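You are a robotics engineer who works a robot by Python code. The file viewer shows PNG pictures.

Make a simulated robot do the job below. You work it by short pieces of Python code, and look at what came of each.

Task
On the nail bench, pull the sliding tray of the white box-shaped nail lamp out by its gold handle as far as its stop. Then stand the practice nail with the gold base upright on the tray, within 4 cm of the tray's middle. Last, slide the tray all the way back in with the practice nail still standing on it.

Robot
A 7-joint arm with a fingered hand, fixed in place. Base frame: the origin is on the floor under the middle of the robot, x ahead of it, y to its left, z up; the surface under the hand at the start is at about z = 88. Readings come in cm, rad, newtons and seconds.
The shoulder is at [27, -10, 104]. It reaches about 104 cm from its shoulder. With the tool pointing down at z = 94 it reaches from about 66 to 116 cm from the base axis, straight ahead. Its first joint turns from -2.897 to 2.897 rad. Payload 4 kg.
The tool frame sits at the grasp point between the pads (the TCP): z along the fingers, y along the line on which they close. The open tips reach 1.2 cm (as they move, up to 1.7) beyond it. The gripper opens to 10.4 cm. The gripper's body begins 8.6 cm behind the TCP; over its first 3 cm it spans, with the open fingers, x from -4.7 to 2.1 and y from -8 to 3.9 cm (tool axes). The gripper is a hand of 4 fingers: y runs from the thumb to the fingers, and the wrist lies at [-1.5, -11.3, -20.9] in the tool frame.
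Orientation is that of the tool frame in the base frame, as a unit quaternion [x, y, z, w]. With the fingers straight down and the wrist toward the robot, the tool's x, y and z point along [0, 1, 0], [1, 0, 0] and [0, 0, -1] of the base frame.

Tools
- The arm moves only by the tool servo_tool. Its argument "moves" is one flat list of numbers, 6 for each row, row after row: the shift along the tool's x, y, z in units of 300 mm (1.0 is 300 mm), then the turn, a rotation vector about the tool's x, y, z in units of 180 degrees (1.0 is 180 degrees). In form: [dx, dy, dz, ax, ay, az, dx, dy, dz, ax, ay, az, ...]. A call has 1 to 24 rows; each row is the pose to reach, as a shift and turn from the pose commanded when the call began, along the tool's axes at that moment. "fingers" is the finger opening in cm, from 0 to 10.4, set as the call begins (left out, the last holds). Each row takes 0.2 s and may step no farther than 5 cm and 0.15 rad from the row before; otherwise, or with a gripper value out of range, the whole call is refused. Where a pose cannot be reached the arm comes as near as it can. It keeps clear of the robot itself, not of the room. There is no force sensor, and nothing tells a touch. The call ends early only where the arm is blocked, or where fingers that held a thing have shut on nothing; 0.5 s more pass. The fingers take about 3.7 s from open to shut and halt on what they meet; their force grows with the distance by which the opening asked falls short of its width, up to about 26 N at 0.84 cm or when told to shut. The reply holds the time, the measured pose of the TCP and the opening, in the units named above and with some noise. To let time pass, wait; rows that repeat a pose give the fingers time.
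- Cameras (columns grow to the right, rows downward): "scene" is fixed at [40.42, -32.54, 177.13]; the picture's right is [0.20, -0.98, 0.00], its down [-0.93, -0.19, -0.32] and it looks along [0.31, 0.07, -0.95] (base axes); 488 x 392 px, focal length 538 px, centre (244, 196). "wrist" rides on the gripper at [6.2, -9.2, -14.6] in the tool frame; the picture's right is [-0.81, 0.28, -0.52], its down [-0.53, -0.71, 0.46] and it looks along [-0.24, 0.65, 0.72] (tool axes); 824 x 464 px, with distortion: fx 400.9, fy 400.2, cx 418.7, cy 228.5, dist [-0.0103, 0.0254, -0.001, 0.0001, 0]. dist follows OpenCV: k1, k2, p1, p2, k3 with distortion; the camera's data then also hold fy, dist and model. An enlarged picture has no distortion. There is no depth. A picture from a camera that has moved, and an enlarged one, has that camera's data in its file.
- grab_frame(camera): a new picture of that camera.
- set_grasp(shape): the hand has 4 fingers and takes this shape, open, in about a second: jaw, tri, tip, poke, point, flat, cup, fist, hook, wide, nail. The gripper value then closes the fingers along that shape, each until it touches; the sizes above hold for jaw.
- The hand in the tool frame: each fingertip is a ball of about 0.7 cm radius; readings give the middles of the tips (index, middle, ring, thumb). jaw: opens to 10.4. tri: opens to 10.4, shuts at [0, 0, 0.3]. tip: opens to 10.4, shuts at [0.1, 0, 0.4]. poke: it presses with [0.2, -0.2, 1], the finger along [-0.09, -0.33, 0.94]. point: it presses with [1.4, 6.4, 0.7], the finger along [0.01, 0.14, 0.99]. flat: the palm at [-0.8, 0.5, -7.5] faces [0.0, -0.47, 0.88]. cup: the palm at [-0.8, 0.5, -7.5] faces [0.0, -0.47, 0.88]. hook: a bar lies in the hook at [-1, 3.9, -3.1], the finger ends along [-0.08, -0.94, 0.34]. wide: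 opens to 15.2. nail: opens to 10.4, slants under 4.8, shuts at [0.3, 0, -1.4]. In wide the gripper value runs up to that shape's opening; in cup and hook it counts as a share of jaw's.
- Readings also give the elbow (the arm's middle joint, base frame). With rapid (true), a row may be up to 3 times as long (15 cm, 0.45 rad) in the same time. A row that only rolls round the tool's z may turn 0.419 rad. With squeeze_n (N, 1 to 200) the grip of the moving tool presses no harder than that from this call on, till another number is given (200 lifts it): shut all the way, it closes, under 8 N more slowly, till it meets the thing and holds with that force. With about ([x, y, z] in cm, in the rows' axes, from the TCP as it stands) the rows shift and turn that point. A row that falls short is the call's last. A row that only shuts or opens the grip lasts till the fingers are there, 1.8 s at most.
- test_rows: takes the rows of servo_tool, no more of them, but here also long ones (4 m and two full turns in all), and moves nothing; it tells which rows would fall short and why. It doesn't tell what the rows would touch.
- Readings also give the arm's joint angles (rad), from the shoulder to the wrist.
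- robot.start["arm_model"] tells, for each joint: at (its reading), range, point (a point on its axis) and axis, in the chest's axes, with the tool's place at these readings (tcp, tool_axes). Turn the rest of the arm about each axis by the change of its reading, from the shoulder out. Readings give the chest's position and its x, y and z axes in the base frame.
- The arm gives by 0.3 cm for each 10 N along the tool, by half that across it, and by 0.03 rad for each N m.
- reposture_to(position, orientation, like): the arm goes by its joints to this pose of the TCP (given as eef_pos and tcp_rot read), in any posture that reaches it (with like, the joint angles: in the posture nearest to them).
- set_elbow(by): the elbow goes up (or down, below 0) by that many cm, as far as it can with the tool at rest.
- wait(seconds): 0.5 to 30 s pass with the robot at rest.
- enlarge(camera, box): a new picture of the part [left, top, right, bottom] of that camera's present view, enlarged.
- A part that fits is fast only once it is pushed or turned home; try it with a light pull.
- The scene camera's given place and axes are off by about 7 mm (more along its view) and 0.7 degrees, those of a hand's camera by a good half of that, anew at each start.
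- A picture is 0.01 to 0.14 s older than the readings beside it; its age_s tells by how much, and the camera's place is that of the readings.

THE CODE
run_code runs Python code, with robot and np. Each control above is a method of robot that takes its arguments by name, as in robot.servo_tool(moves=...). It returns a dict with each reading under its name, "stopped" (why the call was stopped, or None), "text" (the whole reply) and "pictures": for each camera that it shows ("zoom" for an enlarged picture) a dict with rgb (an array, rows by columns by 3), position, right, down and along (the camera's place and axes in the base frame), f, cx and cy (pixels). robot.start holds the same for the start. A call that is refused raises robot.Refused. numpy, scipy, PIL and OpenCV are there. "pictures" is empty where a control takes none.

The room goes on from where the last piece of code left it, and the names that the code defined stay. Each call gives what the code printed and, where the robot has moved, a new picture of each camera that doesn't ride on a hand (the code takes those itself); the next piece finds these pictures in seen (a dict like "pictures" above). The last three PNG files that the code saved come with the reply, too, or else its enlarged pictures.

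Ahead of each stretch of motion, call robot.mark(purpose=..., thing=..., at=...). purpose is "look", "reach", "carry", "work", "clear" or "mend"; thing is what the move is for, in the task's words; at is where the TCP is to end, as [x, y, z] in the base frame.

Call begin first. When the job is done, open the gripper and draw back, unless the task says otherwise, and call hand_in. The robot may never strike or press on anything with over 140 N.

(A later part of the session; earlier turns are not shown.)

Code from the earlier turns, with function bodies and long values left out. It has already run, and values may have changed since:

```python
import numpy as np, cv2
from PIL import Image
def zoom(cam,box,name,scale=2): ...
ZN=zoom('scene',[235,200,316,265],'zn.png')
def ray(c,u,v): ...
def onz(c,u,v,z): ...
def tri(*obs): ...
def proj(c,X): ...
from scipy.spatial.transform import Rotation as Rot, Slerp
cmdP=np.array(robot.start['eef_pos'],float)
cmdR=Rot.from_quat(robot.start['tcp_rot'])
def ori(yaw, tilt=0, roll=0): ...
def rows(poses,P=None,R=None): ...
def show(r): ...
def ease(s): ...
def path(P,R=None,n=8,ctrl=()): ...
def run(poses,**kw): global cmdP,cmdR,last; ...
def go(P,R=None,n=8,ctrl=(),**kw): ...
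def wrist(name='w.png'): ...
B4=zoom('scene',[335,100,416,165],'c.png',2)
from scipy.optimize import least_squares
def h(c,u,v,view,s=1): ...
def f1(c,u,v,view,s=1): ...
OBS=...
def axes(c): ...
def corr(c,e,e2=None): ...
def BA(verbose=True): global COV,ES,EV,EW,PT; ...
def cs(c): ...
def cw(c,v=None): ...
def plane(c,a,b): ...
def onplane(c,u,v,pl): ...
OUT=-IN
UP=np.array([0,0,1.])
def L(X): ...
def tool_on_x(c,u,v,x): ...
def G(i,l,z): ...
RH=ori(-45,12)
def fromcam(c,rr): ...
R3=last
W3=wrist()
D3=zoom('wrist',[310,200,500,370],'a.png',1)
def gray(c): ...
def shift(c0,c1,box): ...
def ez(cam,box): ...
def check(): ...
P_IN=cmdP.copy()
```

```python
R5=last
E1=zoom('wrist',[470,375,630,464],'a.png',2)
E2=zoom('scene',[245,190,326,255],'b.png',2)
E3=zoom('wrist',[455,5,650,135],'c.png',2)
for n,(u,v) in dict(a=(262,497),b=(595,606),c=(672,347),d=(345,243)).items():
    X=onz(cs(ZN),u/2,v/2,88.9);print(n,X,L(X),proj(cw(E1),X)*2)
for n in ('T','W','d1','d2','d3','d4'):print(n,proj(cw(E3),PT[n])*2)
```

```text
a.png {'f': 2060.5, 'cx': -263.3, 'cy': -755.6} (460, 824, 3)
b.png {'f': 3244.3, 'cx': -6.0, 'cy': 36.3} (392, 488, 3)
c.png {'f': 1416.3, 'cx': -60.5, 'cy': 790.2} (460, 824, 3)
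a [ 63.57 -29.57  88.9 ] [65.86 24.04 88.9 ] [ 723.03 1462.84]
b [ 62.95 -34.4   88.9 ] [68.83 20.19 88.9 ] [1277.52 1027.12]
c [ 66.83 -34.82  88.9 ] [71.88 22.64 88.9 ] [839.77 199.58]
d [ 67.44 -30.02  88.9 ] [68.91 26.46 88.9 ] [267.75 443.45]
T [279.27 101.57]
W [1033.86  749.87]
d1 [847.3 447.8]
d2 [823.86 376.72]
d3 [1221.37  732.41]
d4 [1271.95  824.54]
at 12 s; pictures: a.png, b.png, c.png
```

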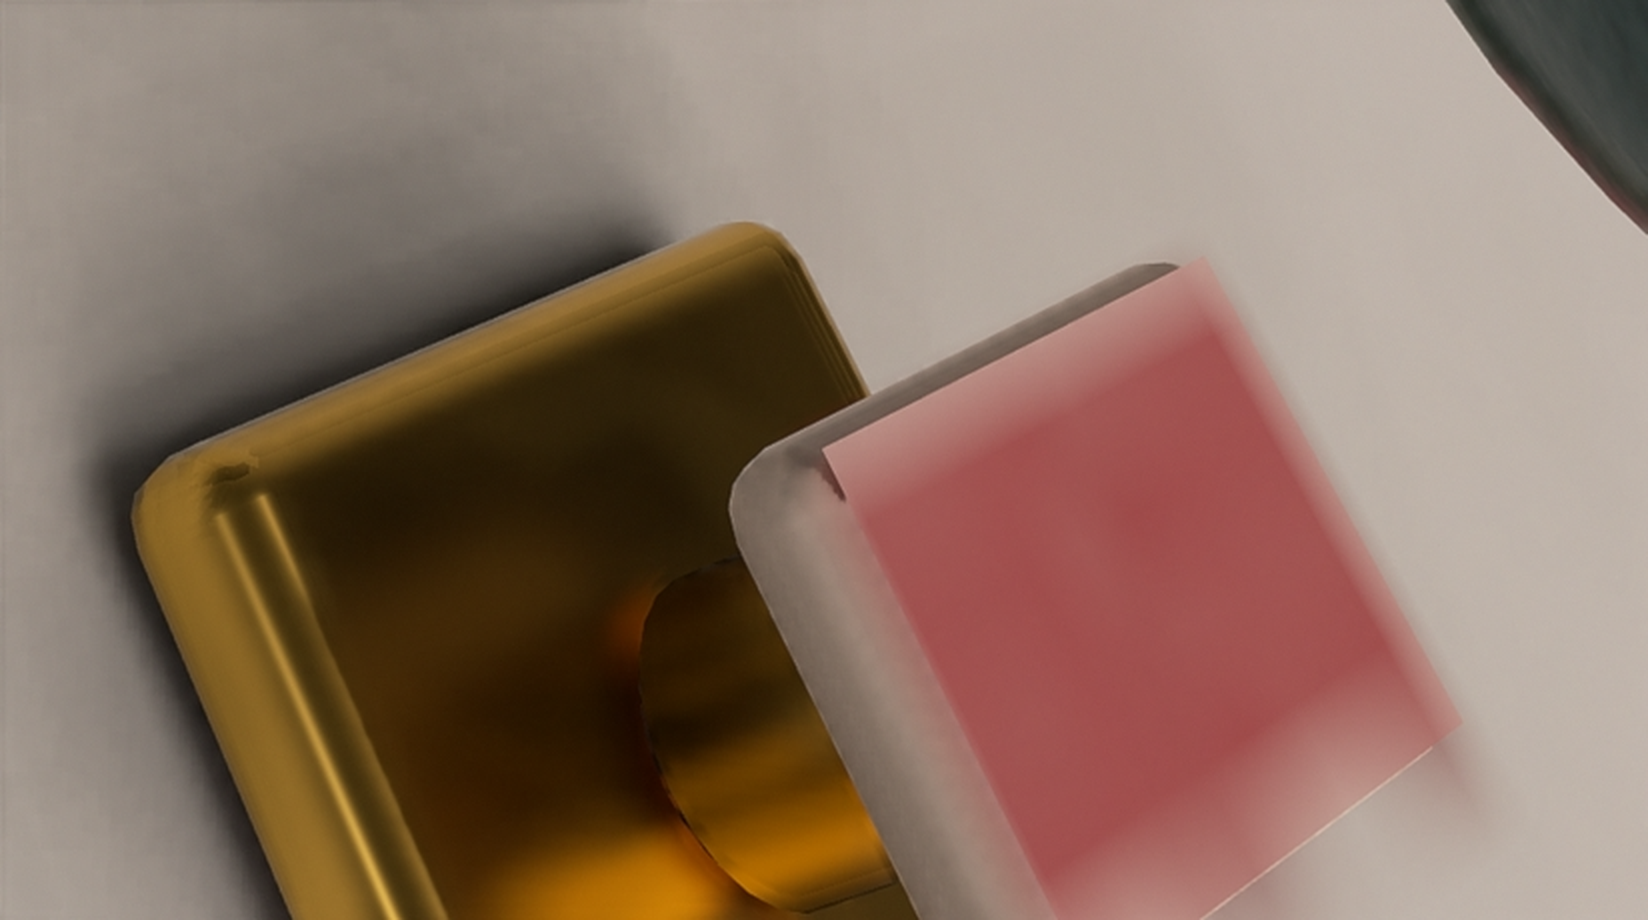

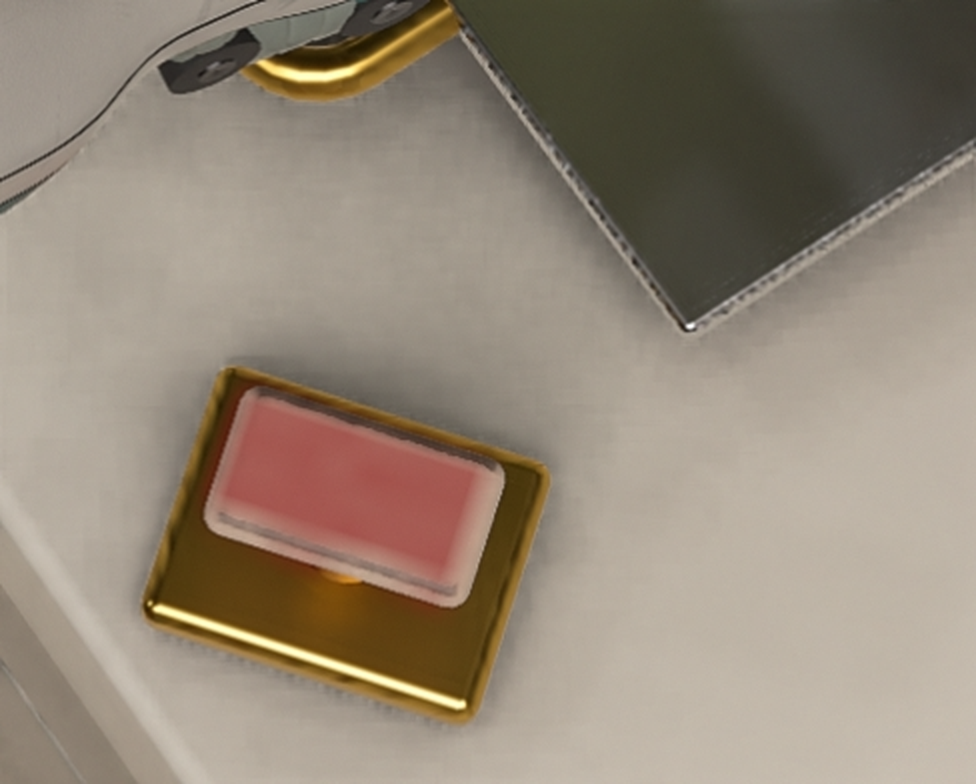

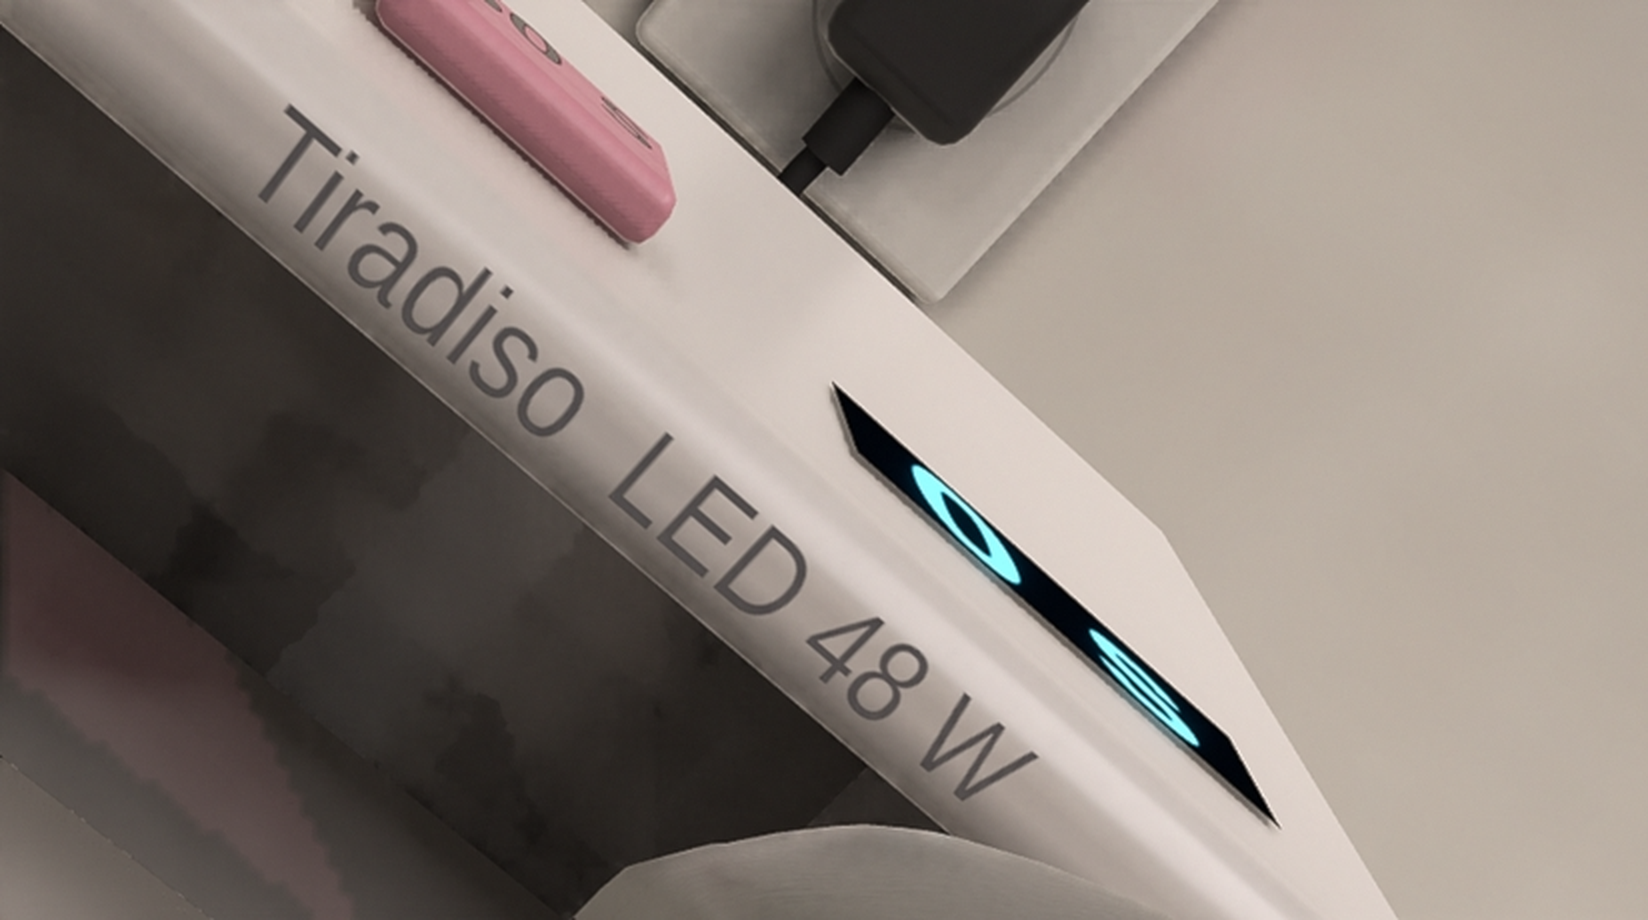

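```python
for n,o in dict(T=h(E3,289,105,5),W=h(E3,1038,753,5),d1=h(E3,856,450,5),d2=h(E3,832,381,5),d3=h(E3,1229,737,5),d4=h(E3,1279,828,5)).items():OBS[n].append(o)
E4=ez('wrist',[500,300,620,380]);Image.fromarray(E4['rgb']).save('a.png')
BA(False)
for n in ('T','W','d1','leg1','leg2','trayR','trayL','footL','lwbi','tc','red'): print(n,L(PT[n]))
for n,a,b in [('d',(232,374),(205,480)),('c',(543,471),(762,245)),('tipd',(256,394),(790,490)),('tipc',(495,470),(1165,295))]:
    X,e=tri((cs(E2),a[0]/2,a[1]/2),(cw(E1,5),b[0]/2,b[1]/2));print(n,X,L(X),e)
X=onz(cs(E2),689/2,327/2,PT['trayR'][2]);print('tray corner',L(X),proj(cw(E4,5),X))
```

```text
cost 13.1518428817019 81 max 1.655706160536835
ES [ 0.18 -0.26  0.35] [ 0.69 -0.26  0.53] EW [-0.13  0.06 -0.37] [-0.08  0.15 -0.38]
0 [-0.   -0.01  0.02] [-0.05 -0.03 -0.02]
1 [-0.02  0.04 -0.03] [ 0.05  0.02 -0.  ]
2 [-0.01 -0.05  0.02] [-0.03  0.01 -0.02]
5 [ 0.02  0.02 -0.01] [-0.    0.01  0.05]
T [86.04 36.42 97.85]
W [86.04 27.5  97.87]
d1 [88.83 29.96 98.37]
leg1 [84.67 34.97 89.39]
leg2 [84.65 28.95 89.39]
trayR [84.71 23.11 89.49]
trayL [84.7  40.8  89.49]
footL [86.13 42.82 88.66]
lwbi [86.17 41.34 89.  ]
tc [65.39 55.75 87.47]
red [89.13 10.02 89.87]
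d [ 67.44 -30.12  88.37] [68.99 26.38 88.37] [0.02, 0.02]
c [ 66.87 -34.7   88.42] [71.82 22.74 88.42] [0.03, 0.03]
tipd [ 66.47 -30.57  90.82] [68.62 25.39 90.82] [0.04, 0.04]
tipc [ 66.06 -33.99  90.75] [70.75 22.67 90.75] [0.04, 0.04]
tray corner [74.53 23.13 89.49] [350.36 254.52]
at 12 s; pictures: a.png
```

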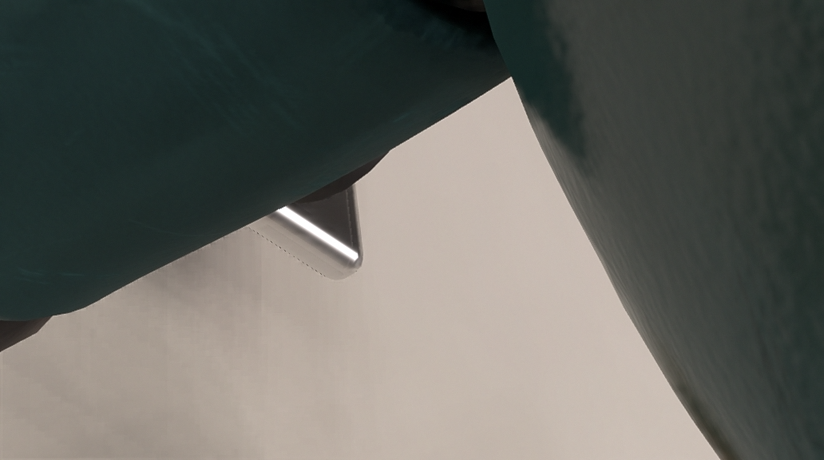

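```python
def traypos():
    a=ez('scene',[245,190,326,255]);s=shift(E2,a,(322,135,372,170));X=L(onz(cs(a),689/2+s[0],327/2+s[1],PT['trayR'][2]));print('tray corner',X,s,'travel',round(84.71-X[0],2));return 84.71-X[0]
prev=traypos()
for d in (11.2,12.4,13.5):
    go(P_IN+d*OUT,n=3)
    s1,s2=check();t=traypos()
    if abs(s1[0])>3 or t<d-0.1 or last['stopped']: break
W6=wrist()
```

```text
tray corner [74.53 23.13 89.49] (0, 0, 1.0) travel 10.18
stopped None t 13.3 pos [72.46, -27.33, 89.88] cmd [ 72.61 -27.33  89.68] rot err deg [-0.    0.15  0.28] open 0.31
 tips [[0.87, 0.87, 0.46], [-0.8, 0.75, 0.37], [-2.4, -0.43, -6.62], [0.08, -0.94, 0.27]] q [0.316, 0.351, 0.112, 2.468, -2.314, 0.63, 2.787] elbow [44.53, -15.28, 142.48]
lamp shift px (0.03cm) (0, 0, 1.0) handle in hand px (0.025cm) (48, -31, 0.77) leg1 [74.82 34.27 89.35] tcp [70.56 31.93 89.69] cmd [70.67 32.02 89.68]
tray corner [73.29 23.15 89.49] (-36, 23, 0.93) travel 11.42
stopped None t 14.4 pos [71.66, -26.49, 89.88] cmd [ 71.76 -26.48  89.68] rot err deg [-0.    0.15  0.28] open 0.34
 tips [[0.87, 0.87, 0.46], [-0.8, 0.75, 0.37], [-2.4, -0.43, -6.62], [0.08, -0.94, 0.27]] q [0.307, 0.339, 0.122, 2.494, -2.306, 0.646, 2.798] elbow [44.16, -15.0, 142.56]
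lamp shift px (0.03cm) (0, 0, 1.0) handle in hand px (0.025cm) (52, -42, 0.74) leg1 [74.02 34.21 89.35] tcp [69.33 31.87 89.72] cmd [69.47 32.02 89.68]
tray corner [72.11 23.13 89.49] (-70, 46, 0.77) travel 12.6
stopped None t 15.2 pos [71.1, -25.84, 89.95] cmd [ 70.99 -25.7   89.68] rot err deg [-0.17 -0.04  0.28] open 0.34
 tips [[0.92, 0.92, 0.56], [-0.84, 1.04, 0.44], [-2.4, -0.43, -6.62], [0.09, -0.9, 0.23]] q [0.297, 0.328, 0.129, 2.517, -2.297, 0.663, 2.808] elbow [44.06, -14.56, 142.91]
lamp shift px (0.03cm) (-11, 6, 1.0) handle in hand px (0.025cm) (88, -47, 0.75) leg1 [74.12 33.54 89.35] tcp [68.46 31.95 89.78] cmd [68.37 32.02 89.68]
tray corner [68.2  28.   89.49] (-283, -18, 0.77) travel 16.51
at 15 s; pictures: scene, w.png
```

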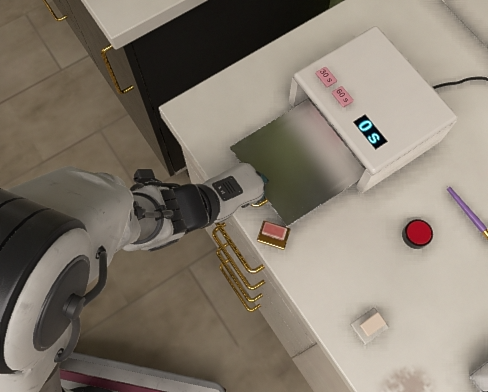

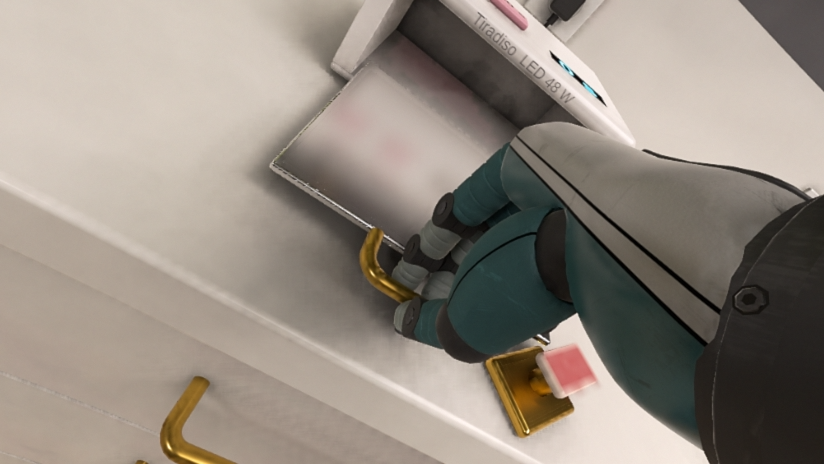

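```python
R6=last
F1=zoom('wrist',[460,320,630,445],'a.png',2)
F2=zoom('scene',[245,190,326,255],'b.png',2)
F3=zoom('scene',[215,70,415,250],'c.png',2)
```

```text
a.png {'f': 1467.4, 'cx': -50.9, 'cy': -336.1} (460, 824, 3)
b.png {'f': 3244.3, 'cx': -6.0, 'cy': 36.3} (392, 488, 3)
c.png {'f': 1172.7, 'cx': 89.4, 'cy': 274.4} (392, 488, 3)
at 15 s; pictures: a.png, b.png, c.png
```

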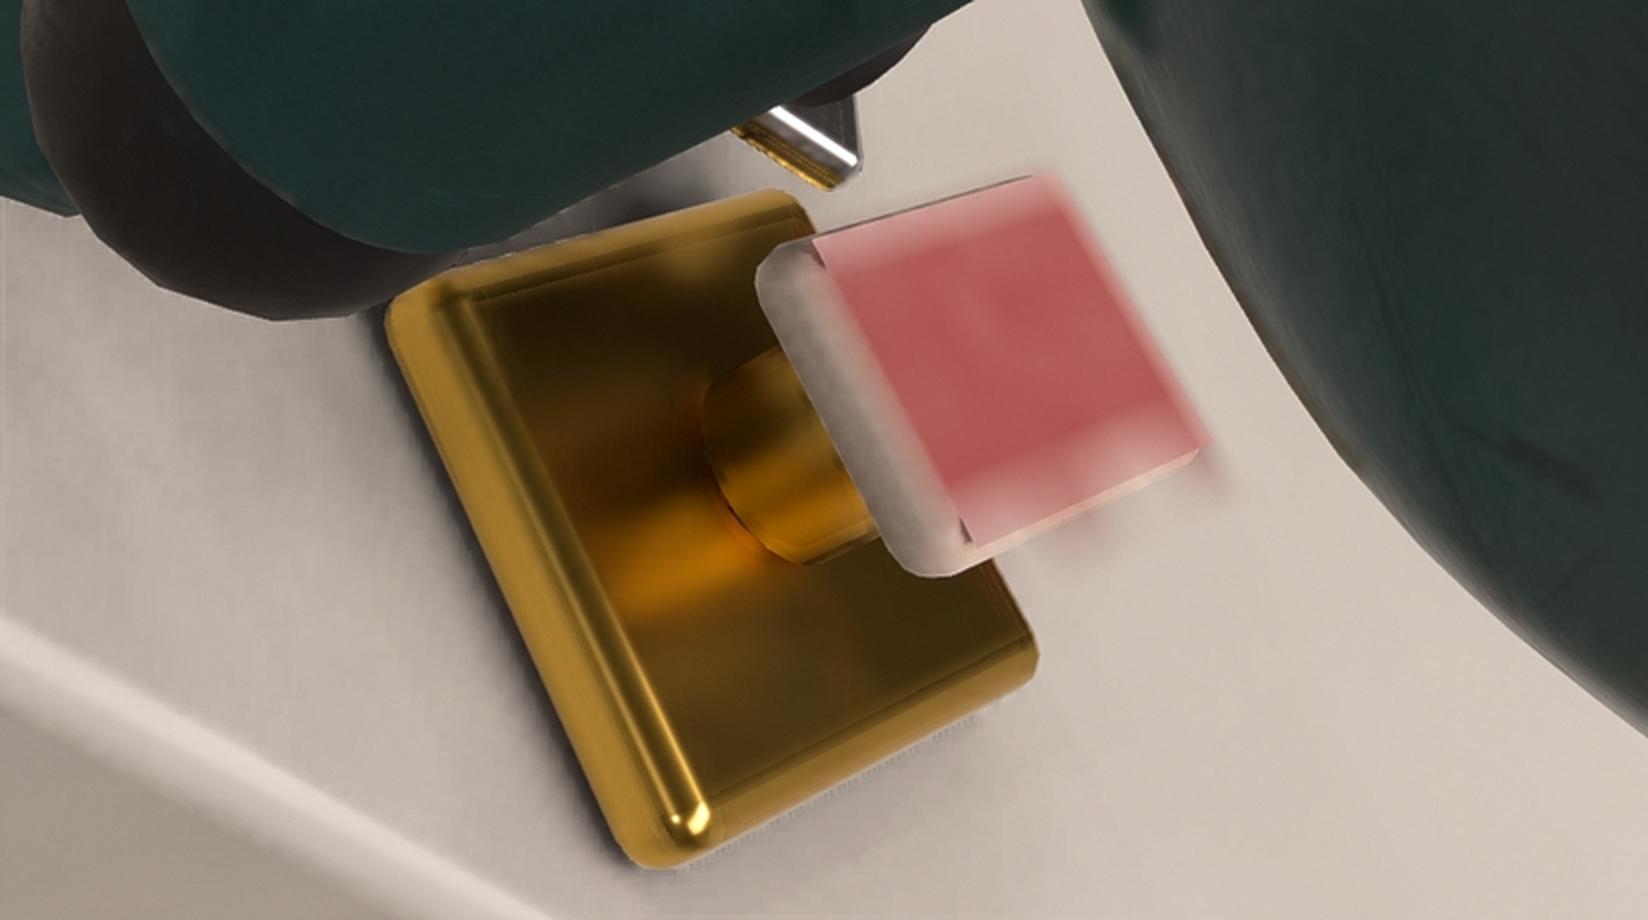

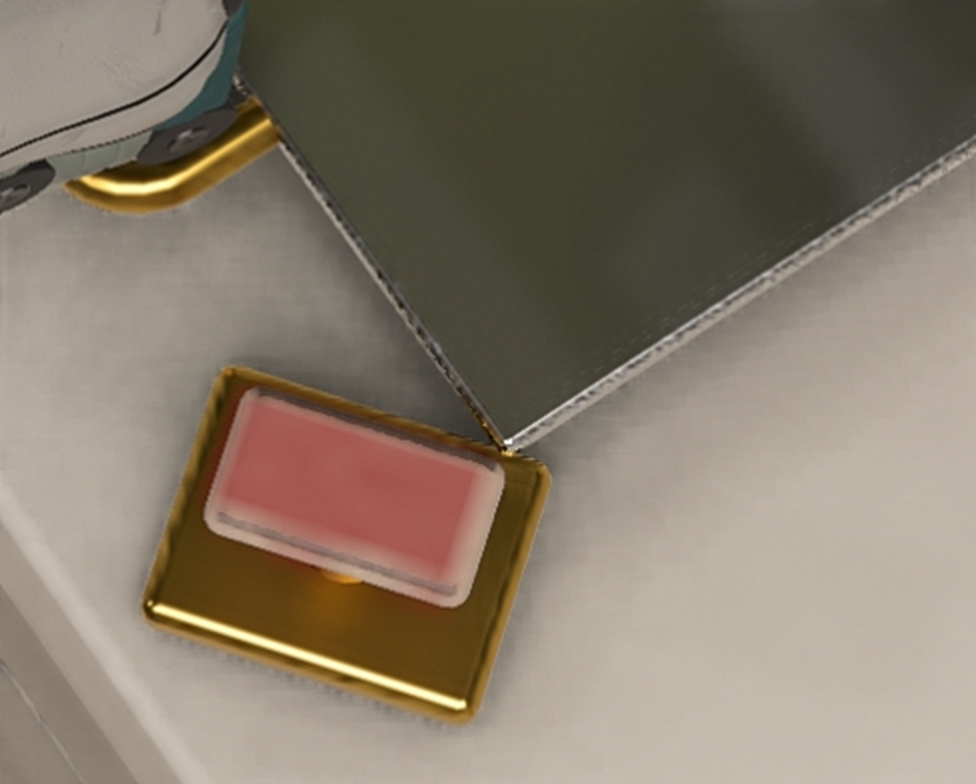

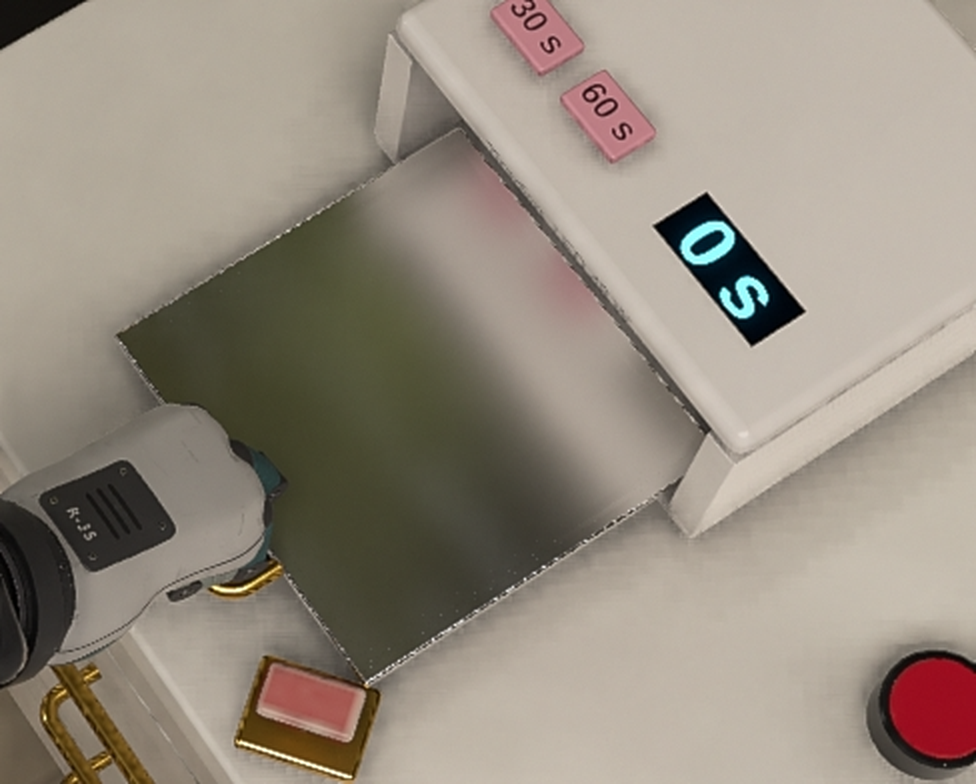

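```python
TC,e=tri((cs(F2),508/2,446/2),(cw(F1),853/2,162/2));print('tray corner',TC,L(TC),e)
for n,(u,v) in dict(FL=(119,337),BL=(461,128),FR=(368,681)).items():print(n,L(onz(cs(F3),u/2,v/2,89.5)))
# silhouette fit of rounded boxes
def sdbox(P,c,yaw,hs,r):
    q=(P-c)@Rot.from_euler('z',yaw).as_matrix();d=np.abs(q)-(hs-r)
    return np.linalg.norm(np.maximum(d,0),axis=-1)+np.minimum(d.max(-1),0)-r
def fitbox(obs,x0):
    rs=[ray(c,u/2,v/2) for c,pts in obs for u,v in pts]
    def res(x):
        out=[]
        for o,d in rs:
            t=(x[:3]-o)@d+np.linspace(-4,4,801);out.append(sdbox(o+t[:,None]*d,x[:3],x[3],x[4:7],x[7]).min())
        return np.r_[out,0.02*(x-x0)]
    s=least_squares(res,np.array(x0,float));print(s.x,'yaw',np.degrees(s.x[3]),'rms',np.std(s.fun));return s.x
base=fitbox([(cw(F1),[(385,320),(440,460),(520,640),(612,830),(655,869),(760,820),(900,748),(1030,678),(1039,650),(1000,570),(810,222),(775,190),(680,208),(560,238)]),
 (cw(E1,5),[(132,515),(200,700),(285,905),(175,455),(400,360),(700,232),(750,222),(820,295),(865,385)]),
 (cs(ZN),[(262,492),(300,370),(338,256),(352,245),(480,287),(660,342),(671,356),(635,480),(598,594),(582,604),(420,553),(272,505)])],np.array([65.3,-32.2,88.1,-0.12,2,2.4,0.4,0.2]))
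tip=fitbox([(cw(F1),[(755,280),(780,247),(790,365),(850,480),(900,565),(940,577),(1050,532),(1190,463),(900,214),(1020,180)]),
 (cw(E1,5),[(730,510),(765,450),(900,380),(1140,265),(780,630),(880,840)]),
 (cs(ZN),[(325,398),(345,330),(366,272),(380,266),(500,301),(618,338),(626,352),(606,420),(586,478),(570,486),(450,451),(334,413)])],np.array([65.3,-32.2,90.5,-0.12,1.1,1.8,0.4,0.2]))
print('table edge',onz(cw(F1),10/2,615/2,87.6),onz(cw(F1),550/2,915/2,87.6),onz(cs(F2),5/2,495/2,87.6),onz(cs(F2),200/2,780/2,87.6))
```

```text
tray corner [ 66.83 -34.14  89.5 ] [71.4  23.12 89.5 ] [0.01, 0.01]
FL [71.46 40.76 89.5 ]
BL [88.71 40.83 89.5 ]
FR [71.51 23.19 89.5 ]
[ 65.33 -32.17  88.2   -0.13   1.98   2.48   0.4    0.29] yaw -7.194304169698742 rms 0.0217165971820566
[ 65.3  -32.17  90.82  -0.12   1.08   1.89   0.43   0.29] yaw -6.784823054657789 rms 0.0266199845772567
table edge [ 66.9  -25.84  87.6 ] [ 63.74 -28.95  87.6 ] [ 65.29 -27.27  87.6 ] [ 61.76 -30.77  87.6 ]
at 15 s; pictures: none, as the robot has not moved
```

```python
NC=np.array([65.32,-32.17,0]);U=np.array([np.cos(np.radians(-7)),np.sin(np.radians(-7)),0]);V=np.cross(UP,U)
RN=ori(-97,0)
seq=[(cmdP+3*UP,cmdR),(NC+94*UP,RN),(NC+89*UP,RN),(NC+91.5*UP-1.2*U,RN),(G(78.8,31.95,92),ori(-45,0)),(G(78.8,31.95,90.8),ori(-45,0))]
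print(robot.test_rows(moves=rows(seq))['text'])
AM=robot.start['arm_model'];CP=np.array(robot.start['chest position']);CA=np.array(robot.start['chest axes']).T
def fk(q):
    Rm=np.eye(3);t=np.zeros(3);pts=[]
    for a,p0,q0,qi in zip(AM['axis'],AM['point'],AM['at'],q):
        p0=np.array(p0);pts.append(CP+CA@(Rm@p0+t));r=Rot.from_rotvec(np.array(a)/np.linalg.norm(a)*(qi-q0)).as_matrix();t=t+Rm@(p0-r@p0);Rm=Rm@r
    return CP+CA@(Rm@AM['tcp']+t),Rot.from_matrix(CA@Rm@np.array(AM['tool_axes']).T),np.array(pts)
def ik(P,R,q0):
    def f(q):
        p_,r_,_=fk(q);return np.r_[p_-P,30*(r_*R.inv()).as_rotvec(),0.3*(q-q0)]
    return least_squares(f,q0).x
q=np.array(last['joint angles']);print(fk(q)[0],cmdP)
pp,rp=cmdP,cmdR
for P,R in seq:
    sl=Slerp([0,1],Rot.concatenate([rp,R]))
    for s in np.linspace(0.2,1,5):q=ik(pp+(P-pp)*s,sl(s),q)
    pp,rp=P,R;print(q,fk(q)[2][5])
```

```text
every row is in reach
fingertips at the last pose, as now bent (base frame): [[79.5, -33.1, 90.5], [78.3, -34.4, 90.6], [76.1, -34.6, 97.6], [77.6, -32.4, 90.8]]
[ 70.87 -25.54  90.01] [ 70.99 -25.7   89.68]
[ 0.28  0.25  0.11  2.5  -2.2   0.59  2.7 ] [ 59.   -15.83 110.78]
[ 0.36  0.27  0.09  2.27 -1.03  0.8   2.24] [ 65.22 -20.72 114.92]
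[ 0.33  0.38  0.06  2.3  -1.16  0.73  2.42] [ 65.22 -20.72 109.92]
[ 0.34  0.3   0.07  2.32 -1.11  0.75  2.34] [ 64.03 -20.57 112.42]
[ 0.44  0.4   0.09  2.13 -1.55  0.28  1.87] [ 69.23 -26.16 112.92]
[ 0.44  0.43  0.08  2.13 -1.65  0.28  1.98] [ 69.23 -26.16 111.72]
at 15 s; pictures: scene
```

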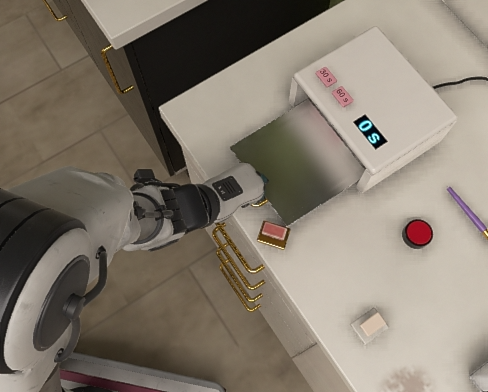

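```python
P_OUT=cmdP.copy()
robot.mark(purpose='clear',thing='gold handle of the lamp tray',at=list(P_OUT+2.5*UP))
run([(cmdP,cmdR)]*3+path(P_OUT+2.5*UP,n=4),fingers=1.8)
assert last['stopped'] is None and last['opening']>1.4
robot.mark(purpose='reach',thing='practice nail with the gold base',at=list(NC+89.0*UP))
ps=path(NC+90.6*UP,RN,n=16,ctrl=[cmdP+3*UP+0.3*(NC-cmdP)*[1,1,0],NC+95.5*UP,NC+95*UP])
sl=Slerp([0,1],Rot.concatenate([cmdR,RN]))
ps=[(p_,sl(min(1,ease(min(1,(i+1)/12))))) for i,(p_,_) in enumerate(ps)]
cl=[]
for i,(p_,r_) in enumerate(ps):
    o=min(6.3,1.8+2.6*0.2*(i+1))/2+0.75
    T=p_+r_.apply([[0.8,o,0.35],[-0.9,o,0.35],[0,-o,0.3]])
    cl.append(sdbox(T,tip[:3],tip[3],tip[4:7],0).min()-0.8)
print(np.array(cl));assert min(cl)>0.5
run(ps,fingers=6.3)
R7=last;W7=wrist()
G1=zoom('wrist',[300,190,520,430],'a.png',2)
G2=zoom('scene',[235,195,316,260],'b.png',2)
```

```text
stopped None t 17.7 pos [70.87, -25.68, 92.42] cmd [ 70.99 -25.7   92.18] rot err deg [-0.08  0.01  0.44] open 1.8
 tips [[0.94, 1.58, 0.35], [-0.77, 1.58, 0.4], [-2.5, -0.69, -5.57], [0.02, -1.68, 0.22]] q [0.286, 0.253, 0.117, 2.506, -2.21, 0.597, 2.707] elbow [40.9, -13.66, 144.18]
[4.98 4.74 4.32 3.78 3.35 3.03 2.75 2.57 2.47 2.19 1.82 1.44 1.21 1.2
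 1.2  1.2 ]
stopped None t 21.2 pos [65.14, -32.22, 90.85] cmd [ 65.32 -32.17  90.6 ] rot err deg [ 0.11 -0.01  0.  ] open 6.08
 tips [[1.0, 3.82, 0.46], [-0.81, 3.88, 0.42], [-2.5, -0.69, -5.57], [-0.05, -3.88, 0.25]] q [0.283, 0.332, 0.012, 2.302, -1.094, 0.74, 2.346] elbow [43.92, -15.08, 142.29]
a.png {'f': 765.3, 'cx': 428.6, 'cy': 73.5} (460, 824, 3)
b.png {'f': 3244.3, 'cx': 54.2, 'cy': 6.2} (392, 488, 3)
at 21 s; pictures: scene, w.png, a.png, b.png
```

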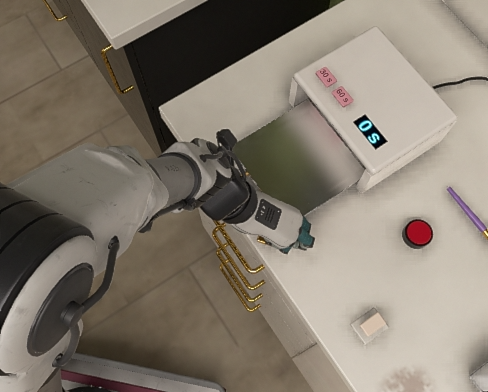

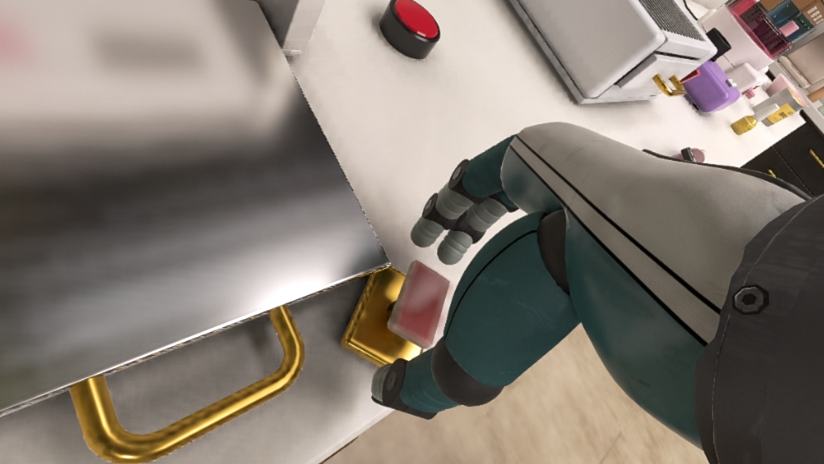

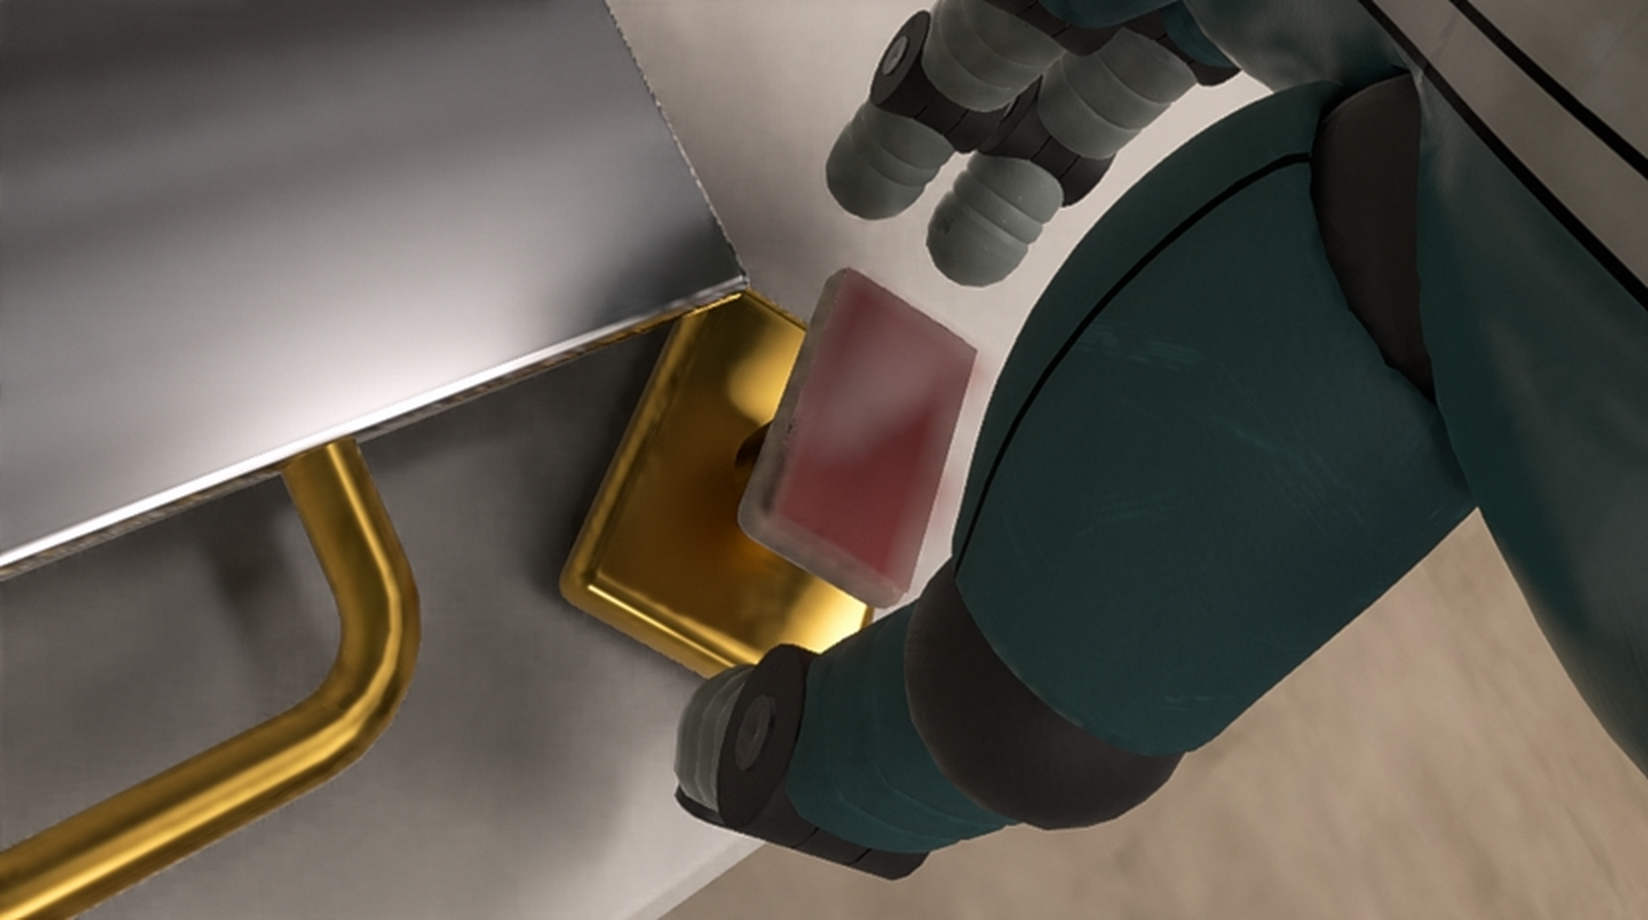

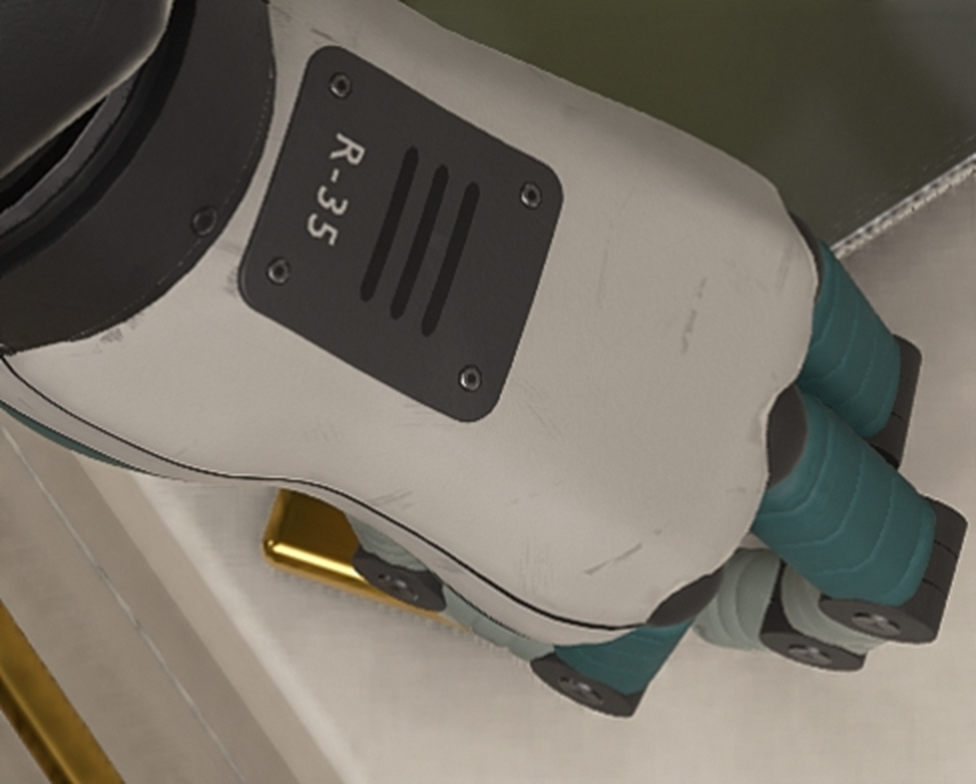

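```python
r7=fromcam(W7,R7);print('tcp by cam',r7['eef_pos'],'fk',fk(R7['joint angles'])[0])
for t in R7['fingertips']:
    X=r7['eef_pos']+Rot.from_quat(r7['tcp_rot']).apply(t);print(X,proj(cw(G1),X)*2)
print('corner',proj(cw(G1),TC)*2)
def silres(c,pts,x):
    out=[]
    for u,v in pts:
        o,d=ray(c,u/2,v/2);t=(x[:3]-o)@d+np.linspace(-4,4,801);out.append(sdbox(o+t[:,None]*d,x[:3],x[3],x[4:7],x[7]).min())
    return np.array(out)
bp=[(559,588),(600,487),(670,330),(570,602),(640,643),(695,673),(790,315),(872,618)]
print(silres(cw(G1),bp,base))
print(silres(cw(G1),[(738,520),(780,395),(828,280),(750,537),(810,571),(870,606),(915,595)],tip))
base2=fitbox([(cw(G1),bp),(cw(F1),[(385,320),(440,460),(520,640),(612,830),(655,869),(760,820),(900,748),(1030,678),(1039,650),(1000,570),(810,222),(775,190),(680,208),(560,238)]),
 (cw(E1,5),[(132,515),(200,700),(285,905),(175,455),(400,360),(700,232),(750,222),(820,295),(865,385)]),
 (cs(ZN),[(262,492),(300,370),(338,256),(352,245),(480,287),(660,342),(671,356),(635,480),(598,594),(582,604),(420,553),(272,505)])],base)
Rt=Rot.from_quat(r7['tcp_rot']);Pt=r7['eef_pos']
print('mid PIP',tool_on_x(cs(G2),938/2,630/2,-1.9),'idx PIP',tool_on_x(cs(G2),921/2,352/2,1.9))
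```

```text
tcp by cam [ 65.38 -32.26  90.64] fk [ 65.05 -31.9   90.84]
[ 65.9  -36.18  90.18] [862.42 168.92]
[ 64.1  -36.01  90.21] [969.31 233.88]
[ 62.98 -31.28  96.21] [1361.62  427.49]
[ 65.82 -28.41  90.4 ] [751.07 741.38]
corner [747.95 282.92]
[ 0.07  0.08  0.09  0.01  0.02  0.02 -0.03 -0.07]
[ 0.09  0.11  0.07  0.02 -0.    0.01 -0.04]
[ 65.34 -32.17  88.19  -0.13   1.98   2.49   0.4    0.29] yaw -7.292024025081814 rms 0.0277051057250744
mid PIP [-1.9   6.53 -4.67] idx PIP [ 1.9   5.31 -3.76]
at 21 s; pictures: none, as the robot has not moved
```

```python
PG=np.array([65.30,-32.11,88.88])
go(PG,n=4)
print('tcp by cam',fromcam(robot.grab_frame(camera='wrist')['pictures']['wrist'],last)['eef_pos'])
assert last['stopped'] is None
H0=zoom('wrist',[340,190,500,410],'b.png',1)
run([(cmdP,cmdR)],fingers=0,squeeze_n=7)
R8=last;W8=wrist()
H1=zoom('wrist',[340,190,500,410],'a.png',2)
print('tcp by cam',fromcam(W8,last)['eef_pos'])
```

```text
stopped None t 22.2 pos [65.16, -32.18, 89.12] cmd [ 65.3  -32.11  88.88] rot err deg [ 0.11 -0.01  0.12] open 6.08
 tips [[1.0, 3.82, 0.46], [-0.81, 3.88, 0.42], [-2.5, -0.69, -5.57], [-0.05, -3.88, 0.25]] q [0.271, 0.367, 0.0, 2.311, -1.136, 0.717, 2.407] elbow [45.24, -15.11, 142.11]
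tcp by cam [ 65.21 -32.14  89.09]
b.png {'f': 834.9, 'cx': 409.2, 'cy': 80.2} (460, 824, 3)
stopped None t 23.9 pos [65.2, -32.18, 89.1] cmd [ 65.3  -32.11  88.88] rot err deg [ 0.11 -0.01  0.12] open 4.55
 tips [[0.85, 2.93, 0.38], [-0.86, 2.94, 0.36], [-2.47, -0.68, -6.11], [-0.07, -3.2, 0.2]] q [0.271, 0.368, 0.0, 2.311, -1.138, 0.717, 2.407] elbow [45.24, -15.11, 142.11]
a.png {'f': 834.9, 'cx': 409.2, 'cy': 80.2} (460, 824, 3)
tcp by cam [ 65.23 -32.13  89.08]
at 24 s; pictures: scene, b.png, w.png, a.png
```

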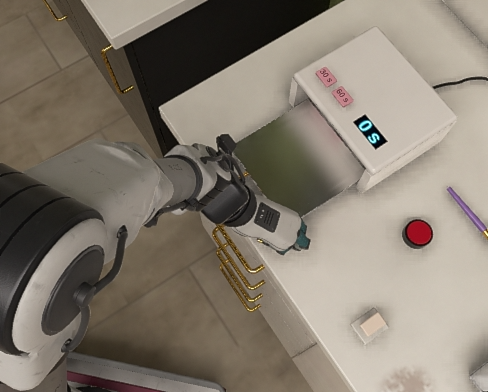

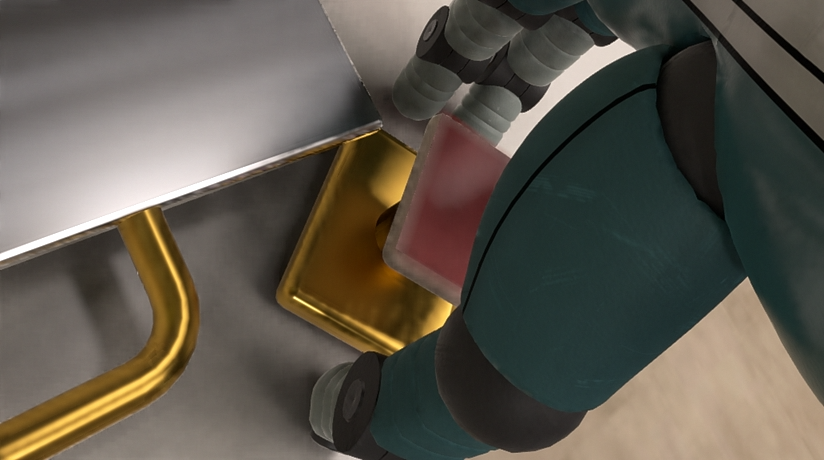

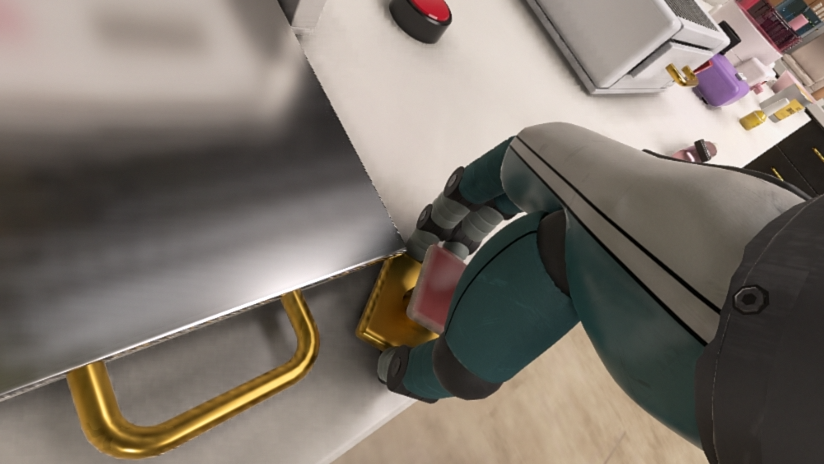

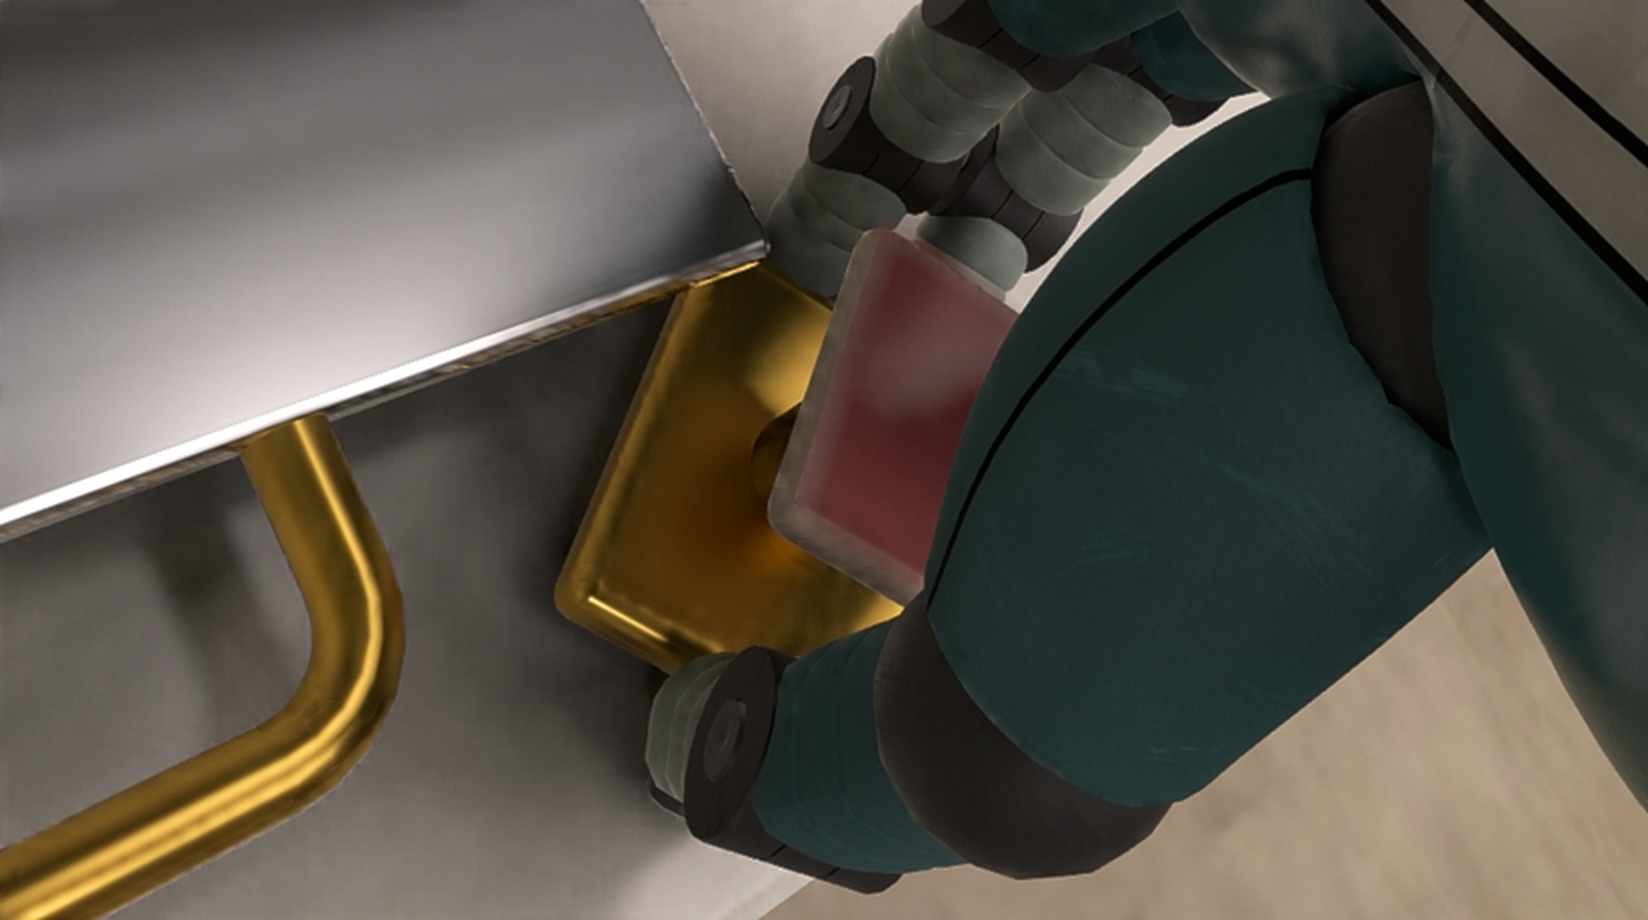

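```python
PL=G(79.0,31.95,90.7)
robot.mark(purpose='carry',thing='practice nail with the gold base',at=list(PL))
go(PG-1.1*U+0.45*UP,n=4,ctrl=[PG-0.2*U+0.3*UP])
H2=zoom('wrist',[340,190,500,410],'a.png',2)
print(shift(H1,H2,(270,250,340,330)),shift(H1,H2,(380,200,460,295)))
W9=wrist()
```

```text
stopped None t 25.1 pos [64.04, -31.94, 89.69] cmd [ 64.21 -31.98  89.33] rot err deg [ 0.11 -0.01  0.  ] open 4.53
 tips [[0.85, 2.93, 0.38], [-0.89, 2.89, 0.42], [-2.52, -0.33, -6.64], [-0.07, -3.2, 0.2]] q [0.272, 0.34, -0.003, 2.34, -1.141, 0.712, 2.407] elbow [44.21, -14.6, 142.35]
a.png {'f': 834.9, 'cx': 409.2, 'cy': 80.2} (460, 824, 3)
(-1, 0, 0.94) (0, 0, 0.97)
at 25 s; pictures: scene, a.png, w.png
```

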